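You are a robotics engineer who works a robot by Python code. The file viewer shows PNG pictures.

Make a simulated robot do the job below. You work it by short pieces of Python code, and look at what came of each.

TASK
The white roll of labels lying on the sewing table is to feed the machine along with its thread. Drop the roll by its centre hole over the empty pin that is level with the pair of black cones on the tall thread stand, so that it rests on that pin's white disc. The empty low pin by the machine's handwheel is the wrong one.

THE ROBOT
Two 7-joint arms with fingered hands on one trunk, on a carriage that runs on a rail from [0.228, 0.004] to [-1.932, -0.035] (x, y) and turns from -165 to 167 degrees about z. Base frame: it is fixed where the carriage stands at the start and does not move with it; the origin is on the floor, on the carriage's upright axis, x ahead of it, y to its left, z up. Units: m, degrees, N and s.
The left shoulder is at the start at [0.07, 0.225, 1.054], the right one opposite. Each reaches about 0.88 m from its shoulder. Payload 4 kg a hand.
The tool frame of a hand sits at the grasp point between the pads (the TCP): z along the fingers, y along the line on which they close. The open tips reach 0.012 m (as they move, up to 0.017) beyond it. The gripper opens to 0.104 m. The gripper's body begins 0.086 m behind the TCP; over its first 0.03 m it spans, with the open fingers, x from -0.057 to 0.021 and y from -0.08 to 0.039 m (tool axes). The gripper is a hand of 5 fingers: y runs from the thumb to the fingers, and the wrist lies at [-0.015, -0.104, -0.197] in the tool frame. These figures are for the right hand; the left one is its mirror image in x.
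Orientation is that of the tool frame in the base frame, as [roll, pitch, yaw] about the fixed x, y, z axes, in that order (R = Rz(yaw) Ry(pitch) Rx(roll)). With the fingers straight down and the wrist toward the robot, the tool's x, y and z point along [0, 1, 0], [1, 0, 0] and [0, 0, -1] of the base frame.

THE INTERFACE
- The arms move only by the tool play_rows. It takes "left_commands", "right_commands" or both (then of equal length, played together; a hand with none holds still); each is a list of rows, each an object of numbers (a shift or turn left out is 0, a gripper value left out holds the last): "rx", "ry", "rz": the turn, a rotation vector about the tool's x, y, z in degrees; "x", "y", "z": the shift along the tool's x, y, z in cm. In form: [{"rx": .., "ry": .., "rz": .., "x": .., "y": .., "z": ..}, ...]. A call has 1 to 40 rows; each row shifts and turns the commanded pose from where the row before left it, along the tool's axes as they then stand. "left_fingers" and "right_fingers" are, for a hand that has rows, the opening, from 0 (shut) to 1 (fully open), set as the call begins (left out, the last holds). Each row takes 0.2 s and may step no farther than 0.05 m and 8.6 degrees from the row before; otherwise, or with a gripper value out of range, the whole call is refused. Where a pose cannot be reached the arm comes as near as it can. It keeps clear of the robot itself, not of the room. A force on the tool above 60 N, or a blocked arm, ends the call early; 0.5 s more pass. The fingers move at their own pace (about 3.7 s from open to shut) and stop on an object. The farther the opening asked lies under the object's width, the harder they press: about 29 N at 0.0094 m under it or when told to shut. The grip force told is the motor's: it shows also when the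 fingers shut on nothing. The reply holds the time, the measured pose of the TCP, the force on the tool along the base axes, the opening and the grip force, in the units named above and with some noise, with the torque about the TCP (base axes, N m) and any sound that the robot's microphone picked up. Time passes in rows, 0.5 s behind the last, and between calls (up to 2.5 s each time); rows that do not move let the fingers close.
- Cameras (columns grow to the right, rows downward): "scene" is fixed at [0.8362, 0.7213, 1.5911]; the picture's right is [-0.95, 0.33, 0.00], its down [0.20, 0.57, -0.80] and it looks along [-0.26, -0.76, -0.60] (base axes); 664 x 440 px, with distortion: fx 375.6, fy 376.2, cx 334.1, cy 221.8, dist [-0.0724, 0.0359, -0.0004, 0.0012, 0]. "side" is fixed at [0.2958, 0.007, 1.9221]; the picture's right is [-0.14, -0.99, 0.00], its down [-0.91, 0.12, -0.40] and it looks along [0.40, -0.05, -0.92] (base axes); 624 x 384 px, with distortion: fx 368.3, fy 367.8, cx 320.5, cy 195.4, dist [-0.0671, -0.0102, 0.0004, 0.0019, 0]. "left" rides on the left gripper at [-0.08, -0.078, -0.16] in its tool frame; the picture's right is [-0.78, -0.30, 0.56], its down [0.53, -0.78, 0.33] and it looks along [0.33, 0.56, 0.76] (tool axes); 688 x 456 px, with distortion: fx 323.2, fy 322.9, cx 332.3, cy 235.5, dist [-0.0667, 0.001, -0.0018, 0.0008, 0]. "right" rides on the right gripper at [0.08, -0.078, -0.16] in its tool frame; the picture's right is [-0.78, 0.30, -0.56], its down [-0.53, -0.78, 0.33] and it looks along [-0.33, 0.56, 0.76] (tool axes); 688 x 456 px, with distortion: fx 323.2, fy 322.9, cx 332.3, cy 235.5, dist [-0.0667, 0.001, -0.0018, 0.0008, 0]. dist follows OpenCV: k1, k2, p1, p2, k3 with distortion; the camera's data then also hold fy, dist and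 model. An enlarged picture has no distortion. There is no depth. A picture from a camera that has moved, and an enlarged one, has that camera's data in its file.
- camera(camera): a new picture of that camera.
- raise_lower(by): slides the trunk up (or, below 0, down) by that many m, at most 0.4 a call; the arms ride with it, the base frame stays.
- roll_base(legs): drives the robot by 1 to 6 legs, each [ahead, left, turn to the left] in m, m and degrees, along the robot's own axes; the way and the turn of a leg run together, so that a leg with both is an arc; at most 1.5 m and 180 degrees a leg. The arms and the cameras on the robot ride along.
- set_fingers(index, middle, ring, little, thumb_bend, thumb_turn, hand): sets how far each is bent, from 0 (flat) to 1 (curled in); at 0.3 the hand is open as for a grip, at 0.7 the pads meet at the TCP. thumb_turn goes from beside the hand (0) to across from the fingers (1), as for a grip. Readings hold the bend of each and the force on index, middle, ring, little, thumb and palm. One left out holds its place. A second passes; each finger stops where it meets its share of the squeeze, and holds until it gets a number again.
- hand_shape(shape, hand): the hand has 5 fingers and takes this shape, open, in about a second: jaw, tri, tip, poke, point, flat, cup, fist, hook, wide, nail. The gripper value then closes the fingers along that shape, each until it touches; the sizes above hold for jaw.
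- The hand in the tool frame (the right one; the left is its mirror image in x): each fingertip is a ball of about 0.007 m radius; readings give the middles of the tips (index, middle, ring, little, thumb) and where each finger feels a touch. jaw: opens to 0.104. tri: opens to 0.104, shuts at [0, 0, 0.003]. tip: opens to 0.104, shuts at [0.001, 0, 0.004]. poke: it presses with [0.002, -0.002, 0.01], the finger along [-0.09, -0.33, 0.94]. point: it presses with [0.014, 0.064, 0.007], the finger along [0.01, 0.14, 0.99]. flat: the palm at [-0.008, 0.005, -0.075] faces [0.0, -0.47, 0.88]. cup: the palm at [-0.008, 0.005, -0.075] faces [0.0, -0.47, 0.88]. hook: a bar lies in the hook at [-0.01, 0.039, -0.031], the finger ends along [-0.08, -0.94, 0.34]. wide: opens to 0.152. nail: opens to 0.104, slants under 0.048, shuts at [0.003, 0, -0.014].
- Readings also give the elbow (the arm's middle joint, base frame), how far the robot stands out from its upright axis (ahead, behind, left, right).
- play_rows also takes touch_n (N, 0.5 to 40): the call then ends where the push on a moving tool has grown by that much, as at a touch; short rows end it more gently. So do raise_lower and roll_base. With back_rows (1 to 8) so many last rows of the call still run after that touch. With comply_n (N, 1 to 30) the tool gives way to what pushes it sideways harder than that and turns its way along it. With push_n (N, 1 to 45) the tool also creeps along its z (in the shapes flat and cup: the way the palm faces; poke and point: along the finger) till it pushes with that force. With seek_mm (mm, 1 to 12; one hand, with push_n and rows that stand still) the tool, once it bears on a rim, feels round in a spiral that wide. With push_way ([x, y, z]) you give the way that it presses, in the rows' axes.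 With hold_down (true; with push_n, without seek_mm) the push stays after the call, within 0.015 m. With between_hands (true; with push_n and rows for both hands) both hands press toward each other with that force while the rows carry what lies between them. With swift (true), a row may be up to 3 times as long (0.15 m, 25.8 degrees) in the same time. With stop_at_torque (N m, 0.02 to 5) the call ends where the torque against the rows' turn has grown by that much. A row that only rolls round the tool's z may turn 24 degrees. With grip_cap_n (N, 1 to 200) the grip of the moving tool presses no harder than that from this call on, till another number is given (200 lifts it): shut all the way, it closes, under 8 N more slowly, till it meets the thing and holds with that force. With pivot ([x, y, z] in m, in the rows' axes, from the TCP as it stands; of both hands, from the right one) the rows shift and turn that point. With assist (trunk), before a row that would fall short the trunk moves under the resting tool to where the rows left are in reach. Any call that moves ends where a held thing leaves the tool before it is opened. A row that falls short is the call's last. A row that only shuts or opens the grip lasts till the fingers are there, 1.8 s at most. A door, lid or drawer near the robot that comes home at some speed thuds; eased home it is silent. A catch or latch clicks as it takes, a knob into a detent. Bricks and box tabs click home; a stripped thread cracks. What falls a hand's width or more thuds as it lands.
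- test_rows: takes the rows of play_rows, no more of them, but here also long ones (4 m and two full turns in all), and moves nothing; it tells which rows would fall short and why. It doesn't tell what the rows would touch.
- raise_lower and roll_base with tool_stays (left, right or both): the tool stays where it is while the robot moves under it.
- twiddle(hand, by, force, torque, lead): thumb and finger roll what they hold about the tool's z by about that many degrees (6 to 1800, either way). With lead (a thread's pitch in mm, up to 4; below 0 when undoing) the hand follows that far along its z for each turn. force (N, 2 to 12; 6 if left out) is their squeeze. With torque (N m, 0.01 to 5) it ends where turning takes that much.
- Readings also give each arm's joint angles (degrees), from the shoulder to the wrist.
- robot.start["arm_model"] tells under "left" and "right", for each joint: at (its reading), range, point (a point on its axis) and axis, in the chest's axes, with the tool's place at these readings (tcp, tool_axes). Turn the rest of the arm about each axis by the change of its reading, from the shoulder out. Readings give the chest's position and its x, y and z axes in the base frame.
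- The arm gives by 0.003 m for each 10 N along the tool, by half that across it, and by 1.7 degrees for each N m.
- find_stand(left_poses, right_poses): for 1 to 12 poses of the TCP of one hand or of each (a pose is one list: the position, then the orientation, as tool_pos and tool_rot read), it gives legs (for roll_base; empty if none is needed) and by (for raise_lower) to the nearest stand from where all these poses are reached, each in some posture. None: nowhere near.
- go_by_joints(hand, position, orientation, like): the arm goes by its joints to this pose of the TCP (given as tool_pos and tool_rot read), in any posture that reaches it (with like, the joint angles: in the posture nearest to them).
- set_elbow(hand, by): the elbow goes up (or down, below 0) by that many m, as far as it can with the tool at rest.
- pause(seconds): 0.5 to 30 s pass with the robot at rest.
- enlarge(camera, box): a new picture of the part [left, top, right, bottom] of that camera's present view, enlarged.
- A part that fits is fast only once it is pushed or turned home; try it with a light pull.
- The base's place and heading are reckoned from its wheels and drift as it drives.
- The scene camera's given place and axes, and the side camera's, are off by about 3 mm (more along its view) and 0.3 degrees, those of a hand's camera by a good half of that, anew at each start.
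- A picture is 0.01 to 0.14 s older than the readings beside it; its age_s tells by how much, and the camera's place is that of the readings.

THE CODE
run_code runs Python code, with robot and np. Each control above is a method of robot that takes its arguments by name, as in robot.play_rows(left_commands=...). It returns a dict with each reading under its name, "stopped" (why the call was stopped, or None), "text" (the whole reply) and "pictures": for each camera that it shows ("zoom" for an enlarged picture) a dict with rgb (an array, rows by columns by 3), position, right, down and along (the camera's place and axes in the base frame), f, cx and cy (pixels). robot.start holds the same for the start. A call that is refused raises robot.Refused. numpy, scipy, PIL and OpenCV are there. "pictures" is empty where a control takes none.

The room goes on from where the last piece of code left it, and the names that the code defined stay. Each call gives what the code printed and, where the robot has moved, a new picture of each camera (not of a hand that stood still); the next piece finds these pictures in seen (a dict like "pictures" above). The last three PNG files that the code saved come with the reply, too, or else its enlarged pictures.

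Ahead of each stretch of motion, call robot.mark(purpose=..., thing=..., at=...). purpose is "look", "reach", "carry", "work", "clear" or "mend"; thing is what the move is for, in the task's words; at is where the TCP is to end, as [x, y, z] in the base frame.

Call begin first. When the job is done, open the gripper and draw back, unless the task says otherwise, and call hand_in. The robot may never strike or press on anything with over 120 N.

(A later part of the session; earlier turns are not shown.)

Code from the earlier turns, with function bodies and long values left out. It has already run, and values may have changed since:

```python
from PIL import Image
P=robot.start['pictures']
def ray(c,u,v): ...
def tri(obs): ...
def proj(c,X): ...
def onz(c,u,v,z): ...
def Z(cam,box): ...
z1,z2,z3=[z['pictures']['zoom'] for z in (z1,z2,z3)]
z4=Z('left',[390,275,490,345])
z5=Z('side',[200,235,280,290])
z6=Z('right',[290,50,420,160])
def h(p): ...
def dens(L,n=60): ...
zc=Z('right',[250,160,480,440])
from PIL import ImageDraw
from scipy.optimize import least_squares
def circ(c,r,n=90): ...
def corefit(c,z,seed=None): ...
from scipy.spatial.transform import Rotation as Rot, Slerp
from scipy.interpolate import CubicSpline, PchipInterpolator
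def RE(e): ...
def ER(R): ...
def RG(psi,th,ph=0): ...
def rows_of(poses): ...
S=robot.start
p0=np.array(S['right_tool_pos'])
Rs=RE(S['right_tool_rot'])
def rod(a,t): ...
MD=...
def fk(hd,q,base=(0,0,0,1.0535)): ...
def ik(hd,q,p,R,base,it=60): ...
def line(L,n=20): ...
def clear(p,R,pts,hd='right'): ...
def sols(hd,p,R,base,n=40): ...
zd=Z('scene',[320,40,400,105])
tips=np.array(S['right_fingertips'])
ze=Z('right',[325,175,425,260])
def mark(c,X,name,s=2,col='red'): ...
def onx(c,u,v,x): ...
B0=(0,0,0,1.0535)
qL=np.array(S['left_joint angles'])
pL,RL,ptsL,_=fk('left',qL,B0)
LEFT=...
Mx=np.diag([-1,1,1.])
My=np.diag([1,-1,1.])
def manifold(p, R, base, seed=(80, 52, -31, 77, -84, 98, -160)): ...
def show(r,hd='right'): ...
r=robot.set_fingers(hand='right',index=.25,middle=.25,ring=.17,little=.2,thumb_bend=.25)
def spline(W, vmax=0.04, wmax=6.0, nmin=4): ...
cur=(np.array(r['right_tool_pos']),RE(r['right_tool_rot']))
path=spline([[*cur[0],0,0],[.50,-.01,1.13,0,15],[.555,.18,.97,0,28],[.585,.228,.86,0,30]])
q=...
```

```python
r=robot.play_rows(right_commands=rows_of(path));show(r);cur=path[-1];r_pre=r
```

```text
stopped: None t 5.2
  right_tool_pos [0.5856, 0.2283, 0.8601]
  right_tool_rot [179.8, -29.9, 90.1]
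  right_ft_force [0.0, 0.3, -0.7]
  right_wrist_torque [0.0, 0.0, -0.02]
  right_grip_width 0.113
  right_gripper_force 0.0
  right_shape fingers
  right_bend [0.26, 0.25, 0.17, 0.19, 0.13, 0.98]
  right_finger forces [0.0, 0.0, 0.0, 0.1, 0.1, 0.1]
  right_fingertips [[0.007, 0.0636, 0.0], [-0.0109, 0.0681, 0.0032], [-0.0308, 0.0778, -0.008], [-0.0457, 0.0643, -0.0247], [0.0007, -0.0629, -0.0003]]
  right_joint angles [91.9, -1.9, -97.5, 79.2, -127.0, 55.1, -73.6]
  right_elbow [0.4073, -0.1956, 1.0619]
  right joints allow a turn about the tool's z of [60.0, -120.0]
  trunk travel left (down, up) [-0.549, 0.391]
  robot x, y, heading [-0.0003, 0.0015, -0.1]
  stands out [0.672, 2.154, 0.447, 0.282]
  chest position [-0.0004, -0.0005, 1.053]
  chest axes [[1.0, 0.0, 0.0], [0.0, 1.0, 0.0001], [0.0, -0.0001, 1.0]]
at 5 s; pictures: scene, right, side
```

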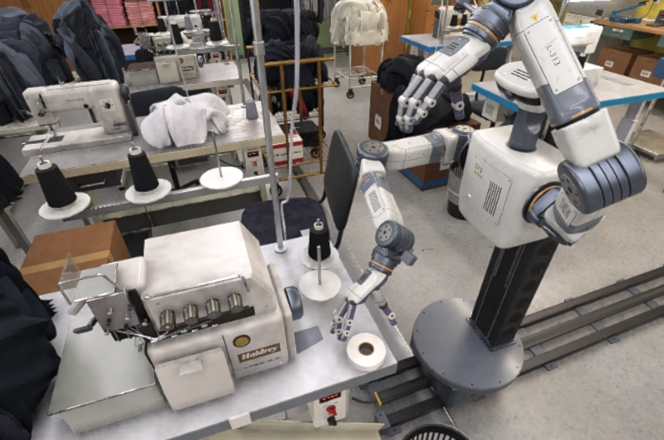

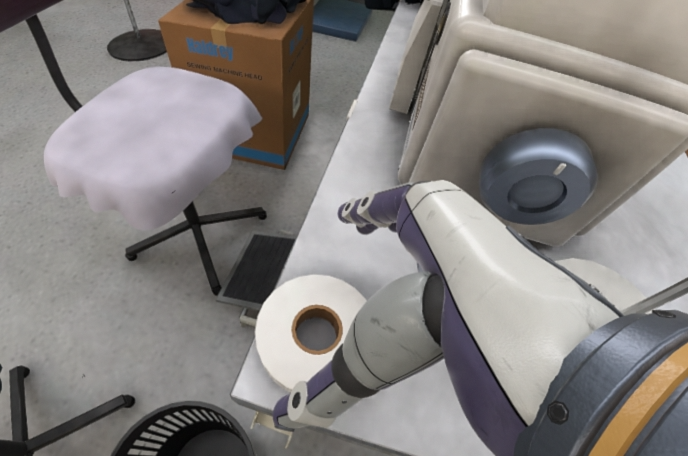

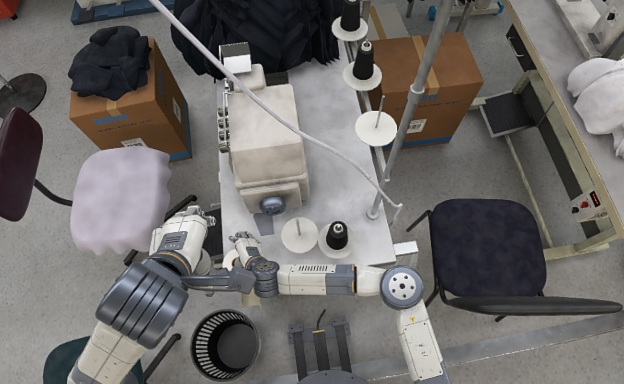

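```python
P1=dict(seen)
y1=Z('right',[225,260,400,410]);y2=Z('scene',[320,295,410,380]);y3=Z('left',[385,245,505,345])
for z in (0.797,0.803,0.809):
    print(z,corefit(y1,z),corefit(y2,z),corefit(z4,z))
F=np.array(r['right_tool_pos'])+np.array(r['right_fingertips'])@RE(r['right_tool_rot']).T;print(F)
mark(y1,F,'a.png');mark(y2,F,'b.png');mark(y3,F,'c.png')
```

```text
0.797 [0.5851 0.2277 0.0193] [0.5843 0.2319 0.0198] [0.5879 0.232  0.0197]
0.803 [0.5831 0.2274 0.0189] [0.5862 0.2356 0.0196] [0.5862 0.2308 0.0196]
0.809 [0.5812 0.2272 0.0184] [0.5881 0.2393 0.0195] [0.5845 0.2296 0.0194]
[[0.6492 0.2344 0.8638]
 [0.6537 0.2204 0.8521]
 [0.6634 0.1976 0.8519]
 [0.6499 0.1764 0.8589]
 [0.5227 0.2288 0.8605]]
at 5 s; pictures: a.png, b.png, c.png
```

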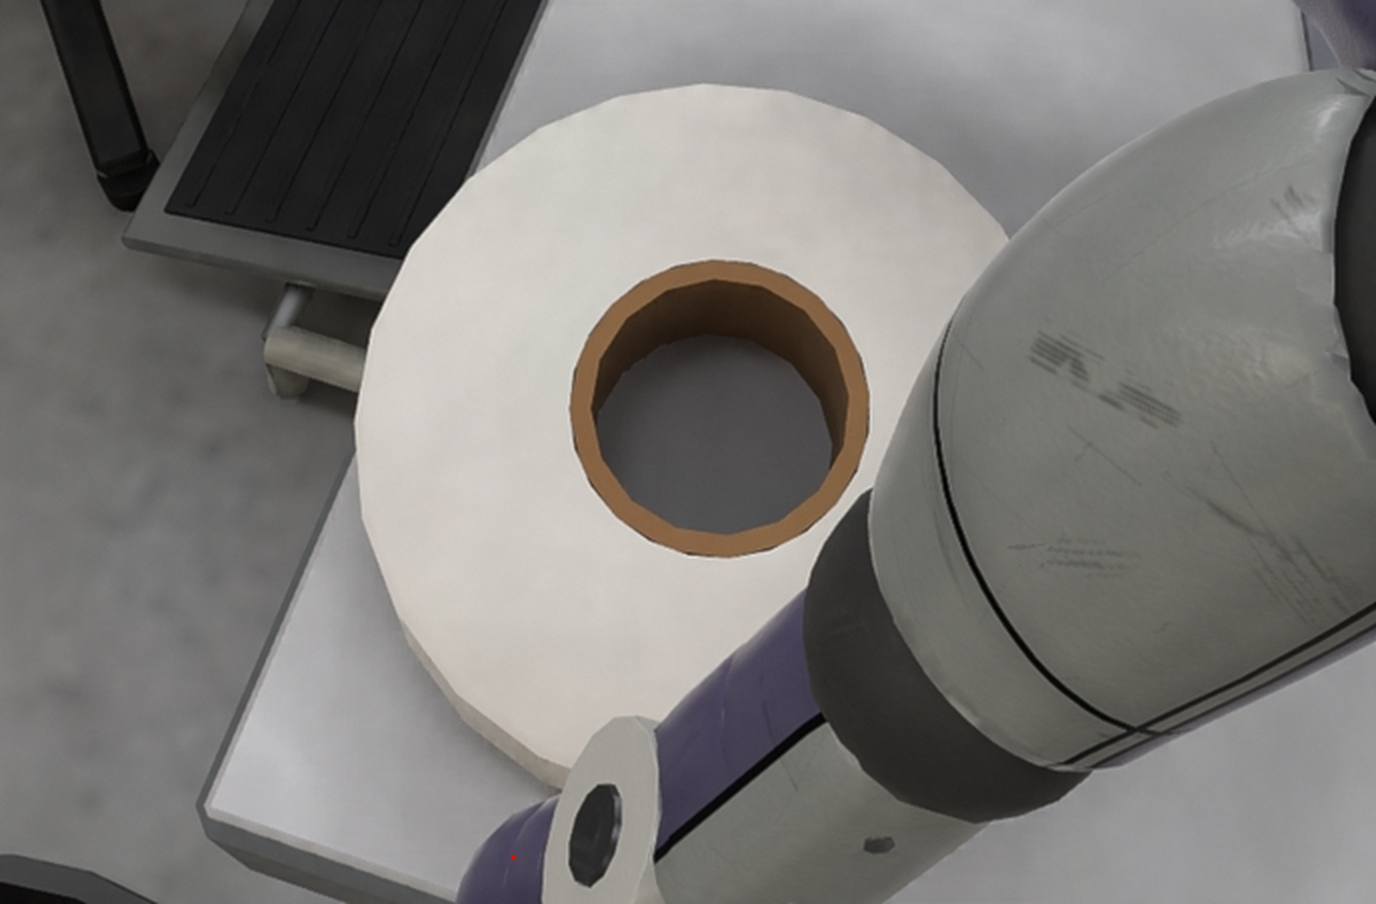

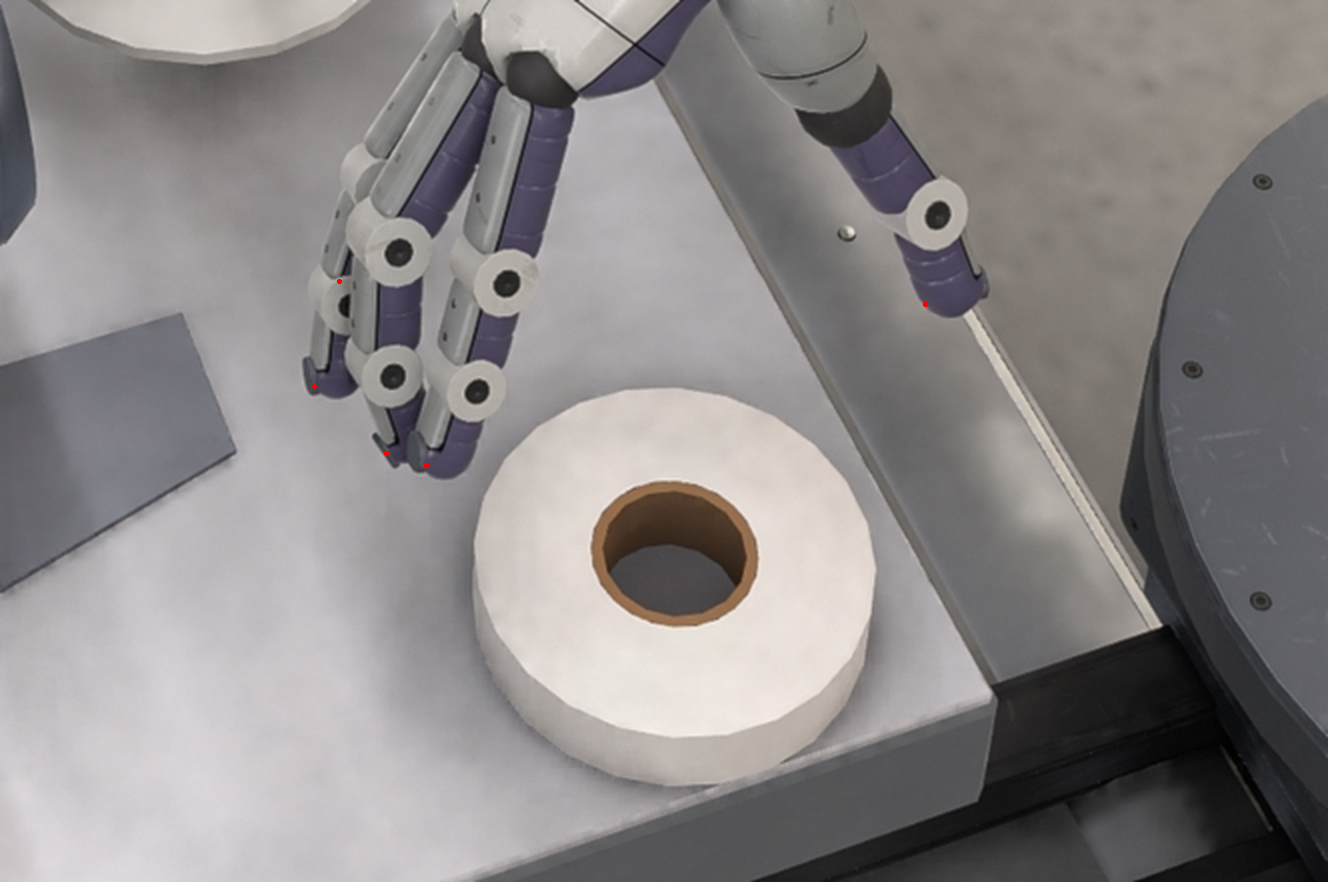

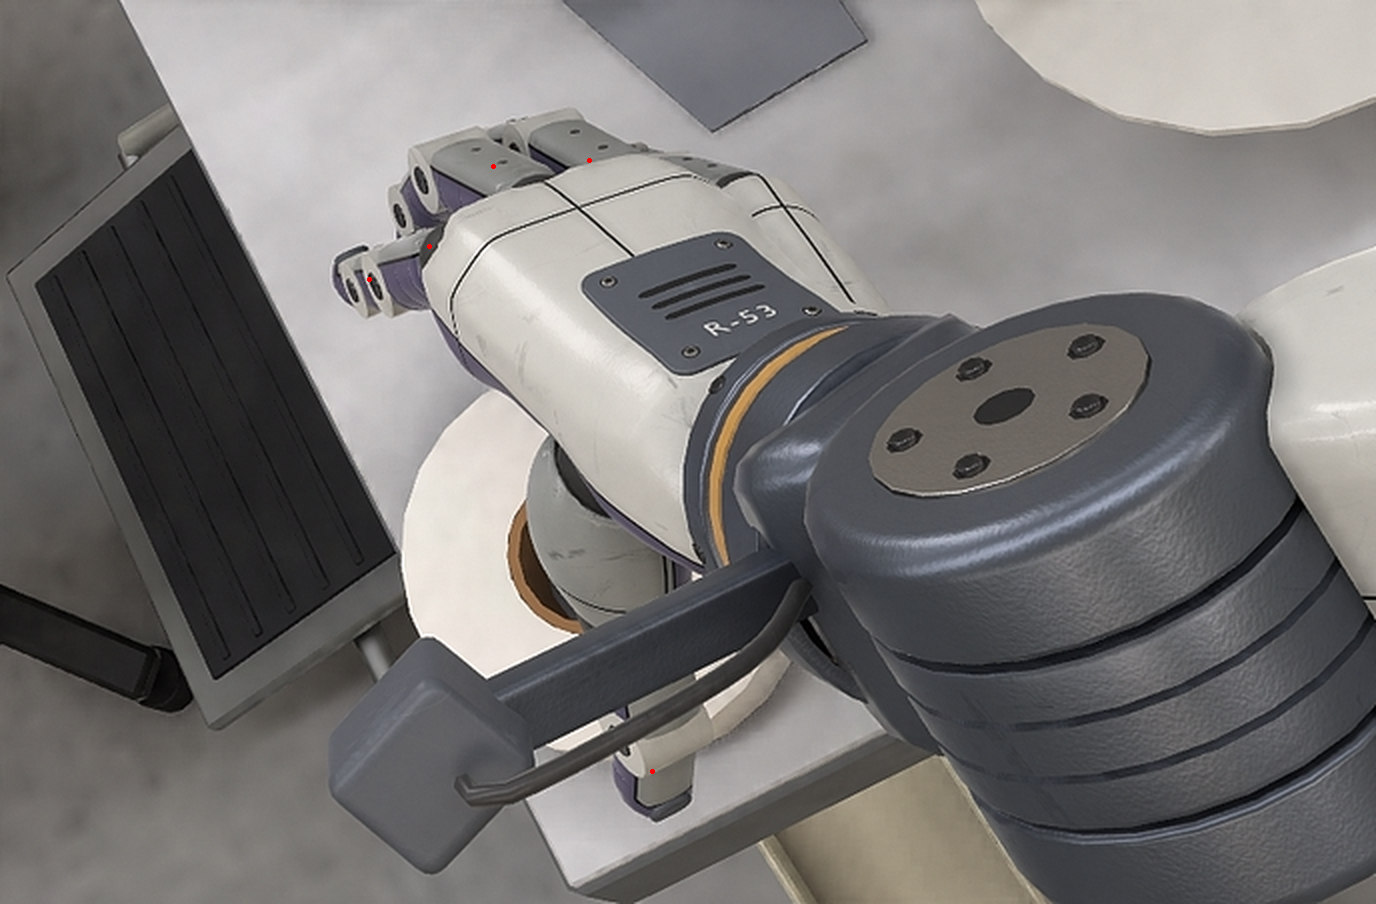

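```python
def adj(c,d):
    c=dict(c);A=np.array([c['right'],c['down'],c['along']]).T;B=A@Rot.from_rotvec(d[3:]).as_matrix()
    c['position']=c['position']+A@d[:3];c['right'],c['down'],c['along']=B.T;return c
F0=p0+tips@Rs.T;F1=F.copy()
def cpx(c): f=corefit(c,.797);return tuple(proj(c,[f[0],f[1],.797])[0])
known=[('scene',zd,h((361,731)),F0[0]),('scene',zd,h((895,654)),F0[4]),
 ('scene',y2,h((446,452)),F1[0]),('scene',y2,h((950,287)),F1[4]),('scene',y2,h((334,375)),F1[2]),
 ('left',y3,h((355,281)),F1[0]),
 ('right',ze,h((345,510)),F0[0]),('right',ze,h((541,645)),F0[1]),('right',ze,h((758,748)),F0[2]),('right',zc,h((434,778)),F0[4])]
free={'roll':[('scene',z1,cpx(z1)),('left',z4,cpx(z4)),('side',z5,cpx(z5)),('right',y1,cpx(y1))],
 'corner':[('scene',z1,(478,287)),('left',z4,(298,443)),('right',y1,h((207,807)))],
 'pt':[('scene',z2,(256,93)),('side',z3,(304,103)),('right',z6,(478,87))],
 'pb':[('scene',z2,(298,295)),('side',z3,(276,224)),('right',z6,(269,310))],
 'pole':[('side',P['side'],h((745,428))),('scene',P['scene'],h((561,496))),('right',P['right'],h((485,487))),('left',P['left'],h((1207,303)))],
 'patch':[('scene',y2,h((235,451))),('left',y3,h((712,131)))]}
cams=['scene','side','left','right']
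def BA():
    names=list(free)
    x0=np.r_[np.zeros(24),np.concatenate([tri([(c,*p) for _,c,p in free[n]])[0] for n in names])]
    sig=np.concatenate([np.r_[[.003*k,.003*k,.005*k],[np.radians(.25)*k]*3] for k in (1,1,.6,.6)])
    def res(x):
        D={k:x[6*i:6*i+6] for i,k in enumerate(cams)};o=[x[:24]/sig]
        def e(k,c,p,X,s):
            c=adj(c,D[k]);return (proj(c,X)[0]-p)/c['f']*((X-c['position'])@c['along'])/s
        for k,c,p,X in known:o.append(e(k,c,p,X,.0008))
        for i,n in enumerate(names):
            for k,c,p in free[n]:o.append(e(k,c,p,x[24+3*i:27+3*i],.002 if 'dist' in c else .0007))
        return np.concatenate(o)
    f=least_squares(res,x0,x_scale=.003);sd=np.sqrt(np.diag(np.linalg.inv(f.jac.T@f.jac)))
    for i,n in enumerate(names):print(n,f.x[24+3*i:27+3*i],sd[24+3*i:27+3*i])
    print('cost',f.cost,len(f.fun)-len(x0))
    return {k:f.x[6*i:6*i+6] for i,k in enumerate(cams)},{n:f.x[24+3*i:27+3*i] for i,n in enumerate(names)}
D,X=BA();print(D)
zt=X['roll'][2]
print([corefit(adj(c,D[k]),zt) for k,c in(('right',y1),('scene',y2),('left',z4))])
c=adj(y2,D['scene'])
print('R',[np.linalg.norm(onz(c,*h(p),zt)-X['roll']) for p in((475,560),(876,565),(675,388),(675,737))])
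for hh in(.02,.022,.024):print(hh,np.linalg.norm((onz(c,*h((675,785)),zt-hh)-X['roll'])[:2]),np.linalg.norm((onz(c,*h((675,544)),zt-hh)-X['roll'])[:2]))
```

```text
roll [0.5891 0.2299 0.7914] [0.0005 0.0005 0.0012]
corner [0.5254 0.2762 0.7672] [0.0006 0.0006 0.0013]
pt [ 0.8421 -0.2192  1.2099] [0.0009 0.0011 0.0009]
pb [ 0.8417 -0.2196  1.0762] [0.0008 0.0011 0.001 ]
pole [ 0.7022 -0.2219  0.7789] [0.0015 0.0018 0.0029]
patch [0.6756 0.1541 0.7703] [0.0007 0.0008 0.0014]
cost 12.33832234921229 40
{'scene': array([-0.0024,  0.0021,  0.0037, -0.0025, -0.003 , -0.0002]), 'side': array([-0.0002,  0.0007, -0.0035,  0.0002, -0.0015, -0.0024]), 'left': array([ 0.0016, -0.0002,  0.0003,  0.0011,  0.002 ,  0.0004]), 'right': array([-0.0006, -0.0026, -0.0002,  0.0009, -0.0018, -0.0007])}
[array([0.5892, 0.2298, 0.0199]), array([0.589 , 0.2301, 0.0198]), array([0.5889, 0.2301, 0.0198])]
R [np.float64(0.04767577517271058), np.float64(0.04826824962234427), np.float64(0.047006365857449287), np.float64(0.048775444256390084)]
0.02 0.04854897614853074 0.01606315490322327
0.022 0.04732998909285912 0.017447315937469288
0.024 0.04611140201803016 0.018831492366791994
at 5 s; pictures: none, as the robot has not moved
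```

```python
robot.mark(purpose='reach',thing='white roll of labels',at=[0.5888,0.229,0.7875])
path=spline([[*cur[0],0,30],[.5884,.2287,.82,0,30],[.5884,.2287,.7875,0,30]],vmax=.015);path[0]=cur
r=robot.play_rows(right_commands=rows_of(path),touch_n=3,grip_cap_n=15);show(r);cur=path[-1]
y4=Z('scene',[320,305,410,385]);y5=Z('right',[240,170,480,440])
```

```text
stopped: stopped in row 8 (right hand): the force on the tool changed by as much as was asked; the commanded pose now lies on the row's line, as far along as the tool got t 8.8
  right_tool_pos [0.5885, 0.2272, 0.7994]
  right_tool_rot [179.6, -29.7, 90.1]
  right_ft_force [-0.5, 0.3, 2.1]
  right_wrist_torque [-0.14, -0.11, 0.0]
  right_grip_width 0.1137
  right_gripper_force 1.1
  right_shape fingers
  right_bend [0.26, 0.25, 0.17, 0.18, 0.21, 0.97]
  right_finger forces [0.0, 0.1, 0.0, 1.9, 0.0, 0.1]
  right_fingertips [[0.007, 0.0636, 0.0], [-0.0109, 0.0681, 0.0032], [-0.0308, 0.0778, -0.008], [-0.0474, 0.0647, -0.0236], [-0.0003, -0.0641, -0.0004]]
  right_touch [None, None, None, [-0.0487, 0.0651, -0.0198], None]
  right_joint angles [81.0, -2.3, -94.6, 76.3, -137.4, 55.2, -75.7]
  right_elbow [0.4032, -0.1919, 0.997]
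  right joints allow a turn about the tool's z of [60.0, -110.0]
  trunk travel left (down, up) [-0.548, 0.392]
  robot x, y, heading [-0.0003, 0.0015, -0.1]
  stands out [0.675, 2.154, 0.447, 0.282]
  chest position [-0.0007, -0.0004, 1.0527]
  chest axes [[1.0, 0.0001, 0.0003], [-0.0001, 1.0, 0.0], [-0.0003, 0.0, 1.0]]
  stopped in row 8 (right hand) the force on the tool changed by as much as was asked; the commanded pose now lies on the row's line, as far along as the tool got
at 9 s; pictures: scene, right, side, 030_zoom.png, 031_zoom.png
```

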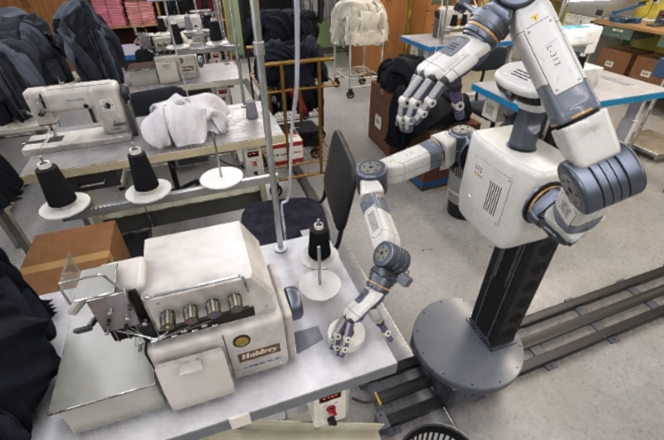

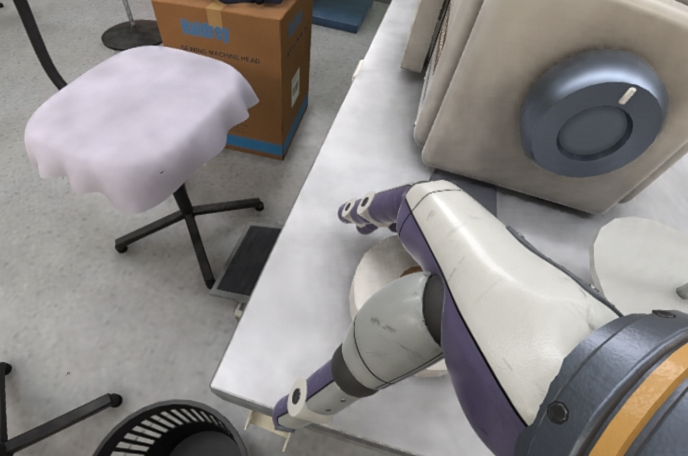

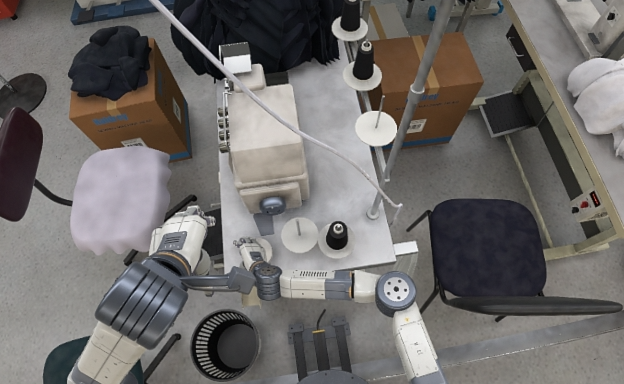

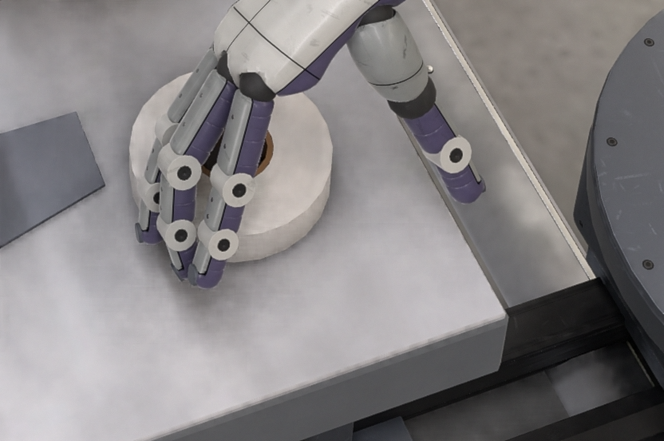

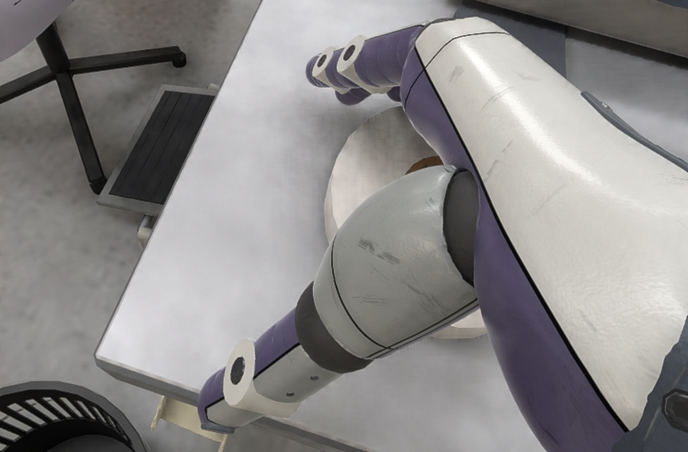

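```python
y6=Z('scene',[315,300,385,370]);c=adj(y6,D['scene'])
c4=adj(y4,D['scene']);c5=adj(y5,D['right'])
E=np.array([onz(c4,*p,zt) for p in((130,150),(135,120),(160,85),(185,73),(305,96),(325,125),(332,160),(322,195),(290,224),(250,236))])
f=least_squares(lambda p:np.linalg.norm(E[:,:2]-p[:2],axis=1)-p[2],[.6,.18,.048]);print(f.x,f.fun)
cn=f.x
mark(c,np.vstack([circ([cn[0],cn[1],zt],.048),circ([cn[0],cn[1],zt],.0198,40),circ([cn[0],cn[1],zt-.0215],.048,40)]),'a.png')
mark(c5,np.vstack([circ([cn[0],cn[1],zt],.048),circ([cn[0],cn[1],zt],.0198,40)]),'b.png')
y7=Z('left',[390,170,610,350]);Image.fromarray(y7['rgb']).save('c.png')
```

```text
[0.6176 0.1688 0.0482] [-0.0011 -0.0004  0.0013  0.0005 -0.0005 -0.0008 -0.0002  0.0008  0.0006
 -0.0002]
at 9 s; pictures: a.png, b.png, c.png
```

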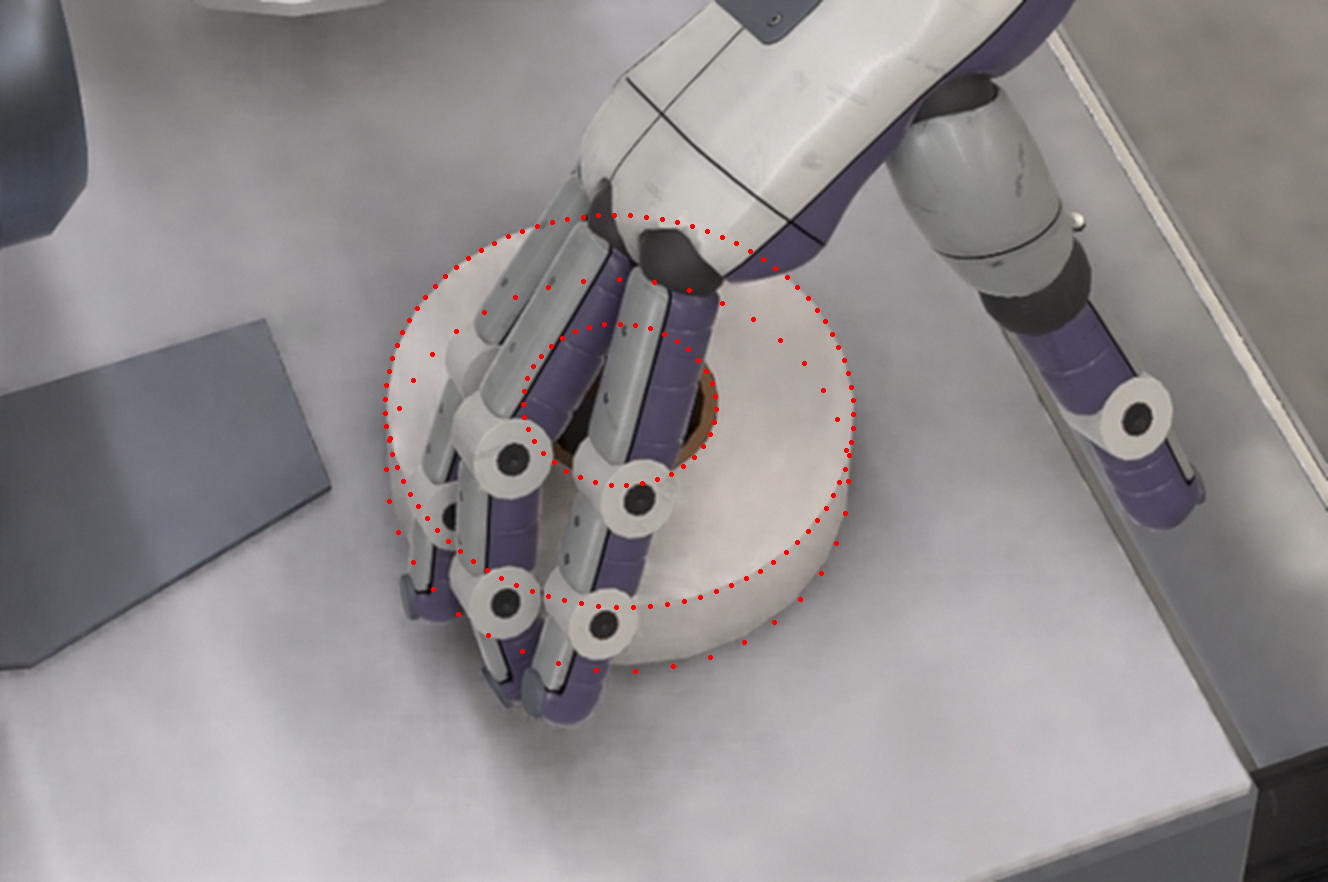

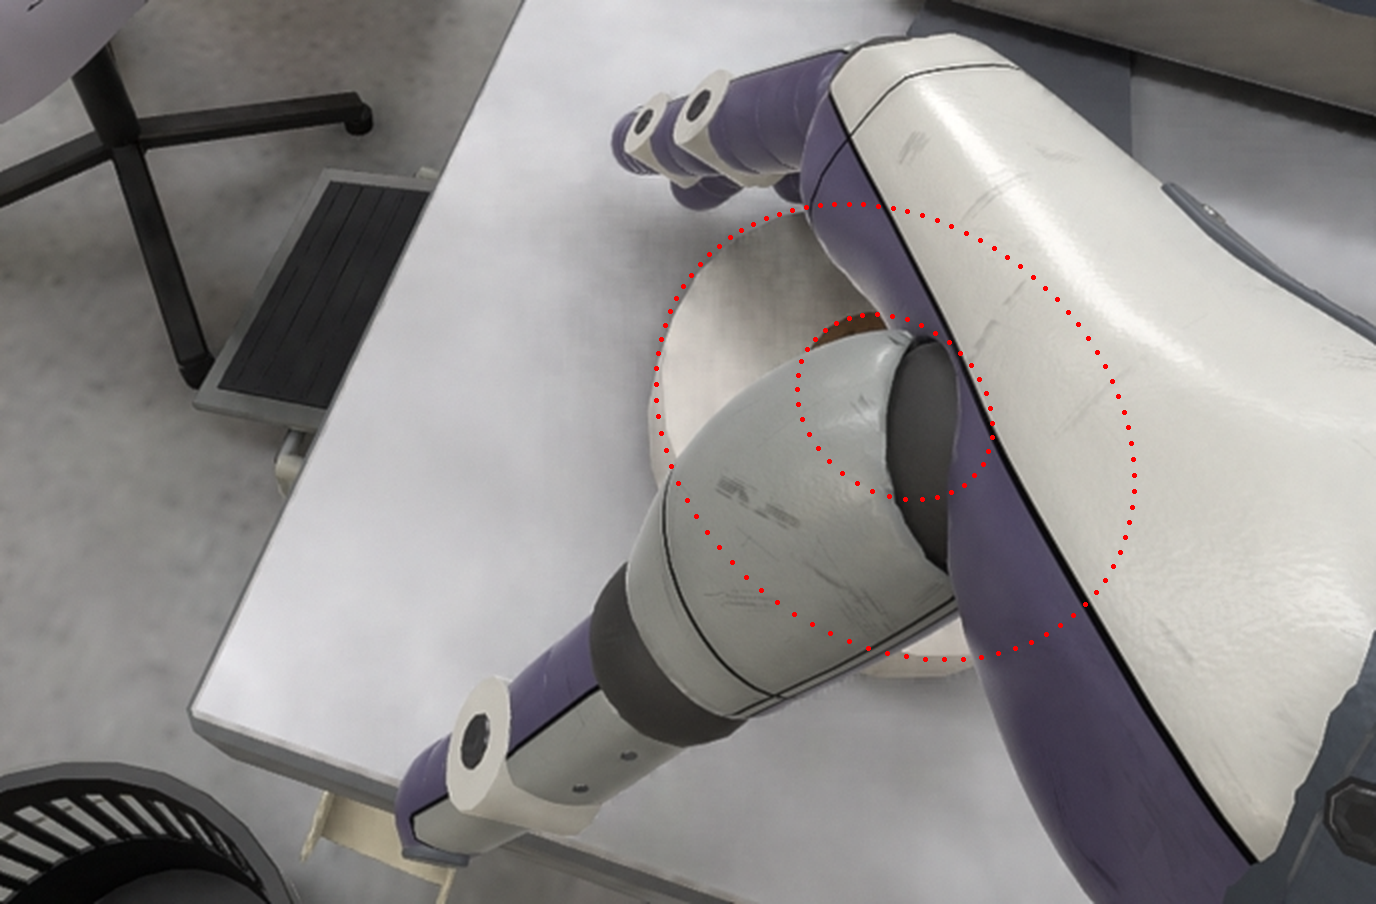

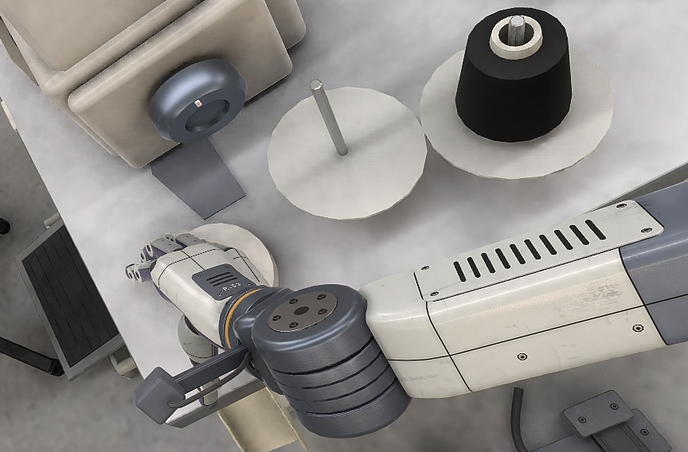

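```python
y8=Z('scene',[275,205,365,330]);y9=Z('side',[245,185,365,275])
c7=adj(y7,D['left']);A={k:adj(P[k],D[k]) for k in P}
ld=tri([(c7,343,153),(A['scene'],*h((640,568))),(A['side'],*h((598,468))),(A['right'],*h((237,368)))]);print('low disc',ld)
lt=tri([(c7,316,84),(A['scene'],*h((638,493))),(A['side'],*h((595,440))),(A['right'],*h((243,284)))]);print('low top',lt)
print([np.linalg.norm(onz(c7,*p,ld[0][2])-ld[0]) for p in((267,153),(427,153),(345,87),(345,219))])
print('wheel mark',tri([(c7,198,103),(adj(seen['right'],D['right']),627,96),(adj(P1['right'],D['right']),559,169)]))
# rough hand hull as spheres in the tool frame
def seg(a,b,r,n=6): return [(*p,r) for p in np.linspace(a,b,n)]
HS=np.array(seg([.007,.064,0],[.008,.03,-.08],.01)+seg([-.011,.068,.003],[-.011,.068,-.045],.009)+seg([-.011,.068,-.045],[-.011,.035,-.08],.011)+seg([-.031,.078,-.008],[-.03,.068,-.05],.009)+seg([-.03,.068,-.05],[-.029,.032,-.082],.011)+seg([-.047,.065,-.024],[-.047,.052,-.06],.009)+seg([-.047,.052,-.06],[-.045,.022,-.088],.012)
 +sum([seg([x,.02,-.09],[x2,-.04,-.125],.017) for x,x2 in((.006,.002),(-.017,-.015),(-.041,-.033))],[])+seg([0,-.064,0],[0,-.045,-.055],.01)+seg([.002,-.045,-.055],[.004,-.035,-.1],.016)+seg([-.015,-.065,-.145],[-.015,-.085,-.172],.04,3)+[(-.015,-.104,-.197,.065),(.087,-.089,-.175,.027)]+seg([.02,-.075,-.16],[.08,-.085,-.17],.012))
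pm,Rm=np.array(r['right_tool_pos']),RE(r['right_tool_rot'])
def drawS(c,C,rad,name):
    im=Image.fromarray(c['rgb']).resize((c['rgb'].shape[1]*2,c['rgb'].shape[0]*2),Image.LANCZOS);d=ImageDraw.Draw(im)
    for p,Xc,rr in zip(proj(c,C)*2+.5,C,rad):
        s=2*rr*c['f']/((Xc-c['position'])@c['along']);d.ellipse([p[0]-s,p[1]-s,p[0]+s,p[1]+s],outline='red')
    im.save(name)
drawS(c7,pm+HS[:,:3]@Rm.T,HS[:,3],'a.png');Image.fromarray(y8['rgb']).save('b.png');drawS(adj(y9,D['side']),pm+HS[:,:3]@Rm.T,HS[:,3],'c.png')
def ddisc(C,c,R_): return np.hypot(np.maximum(np.linalg.norm(C[:,:2]-c[:2],axis=1)-R_,0),C[:,2]-c[2])
for psi in (30,15,0,-15,-30,-45,-60,-75,-90):
    o=[]
    for dz in (0,.02,.04,.08):
        C=np.array([.617,.168,.7875+dz])+HS[:,:3]@RG(psi,30).T
        o.append((ddisc(C,ld[0],.059)-HS[:,3]).min().round(3))
    print(psi,o)
```

```text
low disc (array([0.6432, 0.0271, 0.8365]), [0.0026, 0.0006, 0.0027, 0.001])
low top (array([0.6421, 0.0261, 0.9704]), [0.0009, 0.0004, 0.001, 0.0006])
[np.float64(0.05658164096920659), np.float64(0.05889435556057182), np.float64(0.05655095818194729), np.float64(0.058533562286018304)]
wheel mark (array([0.7174, 0.0983, 0.8983]), [0.0006, 0.0006, 0.0005])
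30 [np.float64(0.006), np.float64(0.022), np.float64(0.039), np.float64(0.072)]
15 [np.float64(-0.003), np.float64(0.013), np.float64(0.027), np.float64(0.056)]
0 [np.float64(-0.011), np.float64(0.0), np.float64(0.013), np.float64(0.038)]
-15 [np.float64(-0.011), np.float64(-0.011), np.float64(0.001), np.float64(0.024)]
-30 [np.float64(-0.003), np.float64(-0.011), np.float64(-0.008), np.float64(0.02)]
-45 [np.float64(0.003), np.float64(-0.01), np.float64(-0.006), np.float64(0.014)]
-60 [np.float64(0.007), np.float64(-0.003), np.float64(-0.005), np.float64(0.013)]
-75 [np.float64(0.013), np.float64(0.008), np.float64(0.007), np.float64(0.015)]
-90 [np.float64(0.027), np.float64(0.021), np.float64(0.011), np.float64(0.022)]
at 9 s; pictures: a.png, b.png, c.png
```

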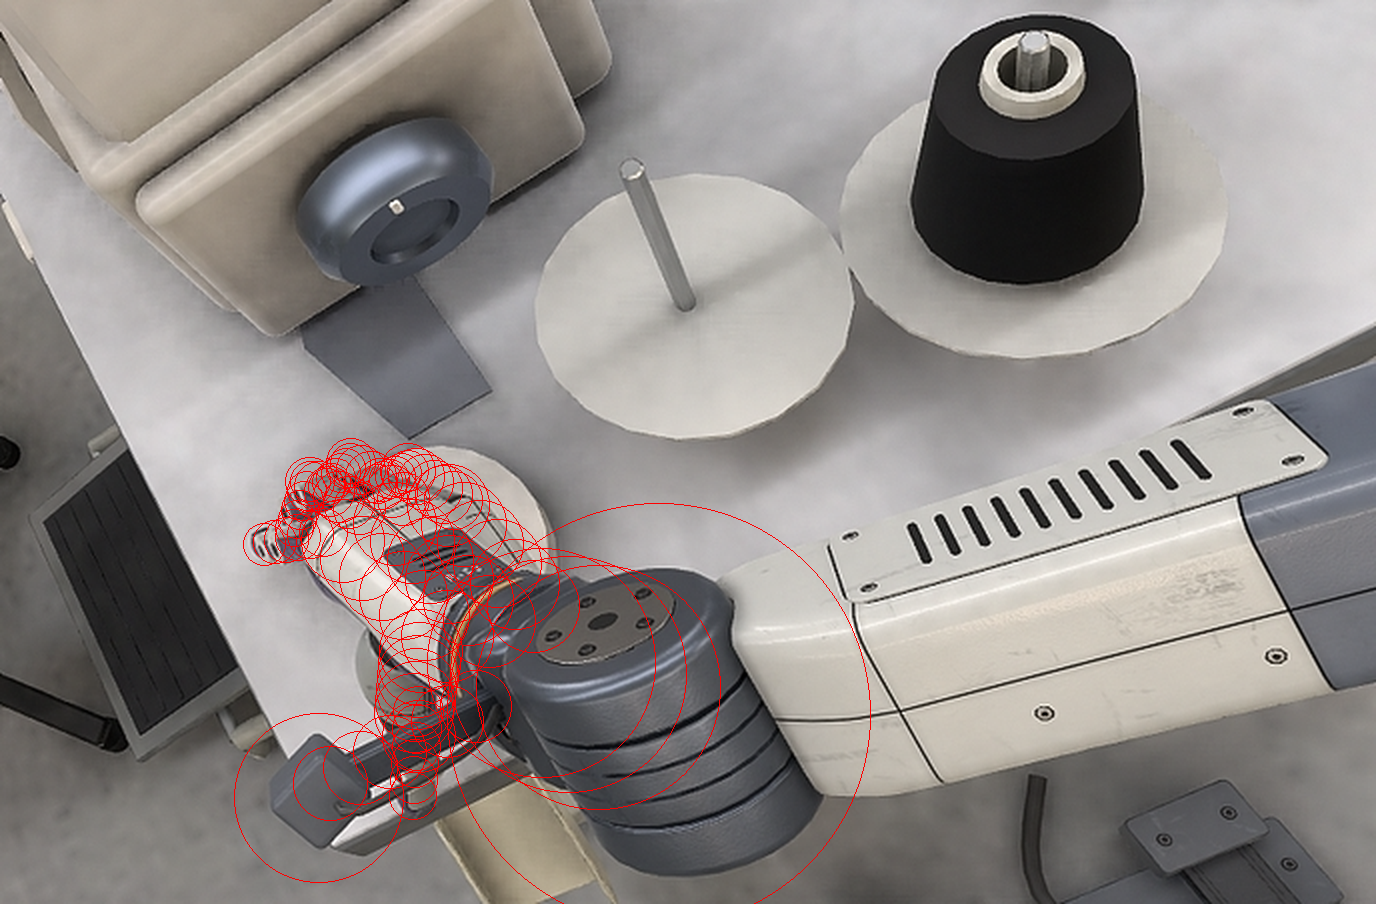

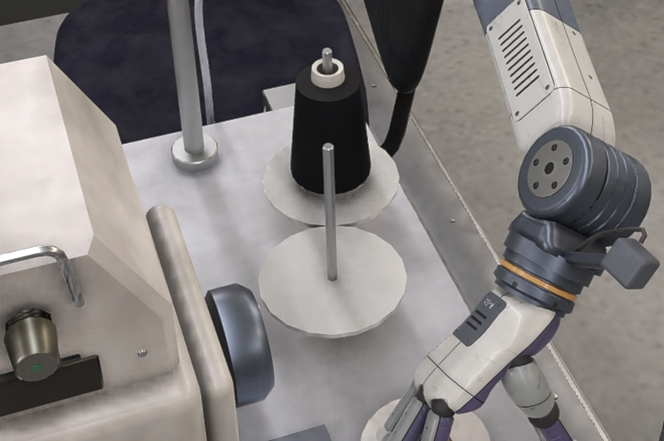

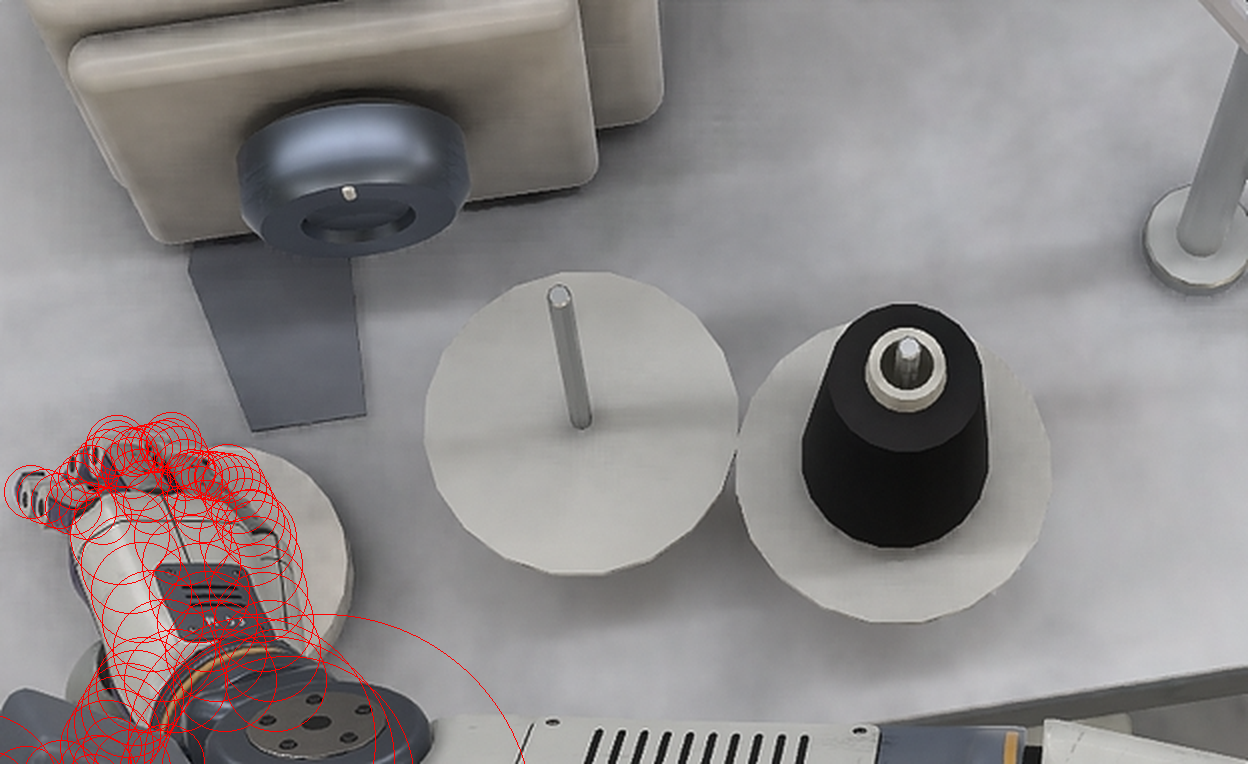

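```python
LP=line([[.6425,.0265,.77],[.6425,.0265,.971]],40);LC=line([[.609,-.085,.84],[.609,-.085,.95]],20)
WH=np.vstack([[[x,.097+rr*np.cos(t),.878+rr*np.sin(t)] for t in np.linspace(0,6.28,30)] for x,rr in((.716,.0),(.716,.02),(.718,.036),(.73,.044))])
qn=np.array(r['right_joint angles'])
def low(p,R,q):
    q,e,pts=ik('right',q,p,R,B0)
    C=np.vstack([p+HS[:,:3]@R.T,line([pts[3],pts[5]])]);rad=np.r_[HS[:,3],np.full(20,.048)]
    f=lambda O,ro:round(float((np.linalg.norm(C[:,None]-O[None],axis=2).min(1)-rad-ro).min()),3)
    return q,e,dict(disc=round(float((ddisc(C,ld[0]-[0,0,.002],.059)-rad).min()),3),pin=f(LP,.004),cone=f(LC,.03),wheel=f(WH,0))
for th,psi in ((20,0),(20,10),(20,20),(22,10),(22,20),(24,15),(24,22),(26,22),(26,28),(30,-70),(30,-80)):
    q,e,o=low(np.array([.617,.168,.786]),RG(psi,th),qn);print(th,psi,q.round(),round(e,4),o)
POLE=line([[.701,-.22,.78],[.701,-.22,1.8]],100)
for th in (22,25):
  for turn,hz in ((20,1.0535),(20,1.12)):
    for psi in (25,32,40):
        s=f'th {th} {turn} {hz} psi {psi}: '
        for z in (1.238,1.093):
            R=RG(psi,th);p=np.array([.842,-.2195,z])-.004*RE([0,0,psi])[:,1];M=manifold(p,R,(.225,.004,turn,hz))
            if not M: s+=' none |';continue
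            b=max(M,key=lambda x:x[2]);ok=[x[1][3][2] for x in M if x[2]>0]
            fo=np.linalg.norm(line([b[1][3],b[1][5]])[:,:2]-POLE[0,:2],axis=1).min()-.062
            s+=f" marg {b[2]:.0f} q {b[0][3:].round()} n{len(ok)} {clear(p,R,b[1])['pole']} fore {fo:.3f}|"
        print(s)
```

```text
20 0 [  84.    1.  -97.   75. -131.   58.  -85.] 0.0001 {'disc': 0.003, 'pin': 0.051, 'cone': 0.074, 'wheel': 0.03}
20 10 [  84.    3.  -98.   74. -124.   50.  -98.] 0.0 {'disc': 0.011, 'pin': 0.052, 'cone': 0.06, 'wheel': 0.03}
20 20 [  85.    4.  -98.   71. -114.   44. -114.] 0.0 {'disc': 0.017, 'pin': 0.031, 'cone': 0.044, 'wheel': 0.026}
22 10 [  84.    4.  -97.   74. -125.   49.  -98.] 0.0 {'disc': 0.008, 'pin': 0.049, 'cone': 0.056, 'wheel': 0.03}
22 20 [  84.    5.  -98.   71. -114.   42. -115.] 0.0 {'disc': 0.013, 'pin': 0.027, 'cone': 0.04, 'wheel': 0.026}
24 15 [  84.    5.  -97.   73. -119.   43. -105.] 0.0001 {'disc': 0.007, 'pin': 0.035, 'cone': 0.044, 'wheel': 0.029}
24 22 [  84.    5.  -98.   71. -110.   39. -119.] 0.0 {'disc': 0.012, 'pin': 0.019, 'cone': 0.031, 'wheel': 0.026}
26 22 [  84.    6.  -98.   71. -108.   38. -120.] 0.0001 {'disc': 0.008, 'pin': 0.016, 'cone': 0.027, 'wheel': 0.027}
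26 28 [  83.    6.  -97.   67.  -98.   36. -134.] 0.0 {'disc': 0.012, 'pin': 0.002, 'cone': 0.016, 'wheel': 0.025}
30 -70 [  76.  -23.  -90.   50. -148.  101.  -29.] 0.0016 {'disc': 0.01, 'pin': 0.051, 'cone': 0.133, 'wheel': 0.081}
30 -80 [  78.  -23.  -94.   47. -139.  105.  -19.] 0.0332 {'disc': 0.017, 'pin': 0.06, 'cone': 0.141, 'wheel': 0.089}
th 22 20 1.0535 psi 25:  marg 10 q [  66.  -79.  104. -162.] n21 ('cam', 0.022) fore 0.085| marg 12 q [  89.  -89.  101. -160.] n32 ('cam', 0.022) fore 0.089|
th 22 20 1.0535 psi 32:  marg 3 q [  61.  -83.  111. -169.] n10 ('cam', 0.03) fore 0.087| marg 5 q [  85.  -90.  107. -167.] n21 ('cam', 0.03) fore 0.095|
th 22 20 1.0535 psi 40:  marg -5 q [  54.  -90.  118. -177.] n0 ('cam', 0.041) fore 0.075| marg -2 q [  80.  -89.  110. -174.] n0 ('cam', 0.041) fore 0.097|
th 22 20 1.12 psi 25:  marg 12 q [  78.  -82.  102. -160.] n27 ('cam', 0.022) fore 0.088| marg 10 q [  95.  -91.   95. -162.] n36 ('cam', 0.022) fore 0.089|
th 22 20 1.12 psi 32:  marg 6 q [  74.  -86.  109. -166.] n16 ('cam', 0.03) fore 0.093| marg 3 q [  91.  -90.  100. -169.] n15 ('cam', 0.03) fore 0.097|
th 22 20 1.12 psi 40:  marg -2 q [  69.  -89.  116. -174.] n0 ('cam', 0.041) fore 0.088| marg -5 q [  87.  -90.  105. -177.] n0 ('cam', 0.041) fore 0.100|
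th 25 20 1.0535 psi 25:  marg 10 q [  65.  -77.  104. -162.] n22 ('cam', 0.03) fore 0.092| marg 13 q [  88.  -87.  100. -159.] n32 ('cam', 0.03) fore 0.096|
th 25 20 1.0535 psi 32:  marg 4 q [  59.  -82.  111. -168.] n11 ('cam', 0.039) fore 0.092| marg 6 q [  84.  -91.  109. -166.] n21 ('cam', 0.039) fore 0.098|
th 25 20 1.0535 psi 40:  marg -4 q [  53.  -88.  118. -176.] n0 ('cam', 0.051) fore 0.077| marg -1 q [  78.  -90.  113. -173.] n0 ('cam', 0.051) fore 0.097|
th 25 20 1.12 psi 25:  marg 13 q [  77.  -81.  101. -159.] n28 ('cam', 0.03) fore 0.096| marg 11 q [  94.  -89.   95. -161.] n36 ('cam', 0.03) fore 0.097|
th 25 20 1.12 psi 32:  marg 6 q [  73.  -84.  109. -165.] n17 ('cam', 0.039) fore 0.099| marg 4 q [  90.  -91.  103. -168.] n14 ('cam', 0.039) fore 0.101|
th 25 20 1.12 psi 40:  marg -1 q [  67.  -88.  116. -173.] n0 ('cam', 0.051) fore 0.091| marg -4 q [  85.  -91.  108. -176.] n0 ('cam', 0.051) fore 0.100|
at 9 s; pictures: none, as the robot has not moved
```

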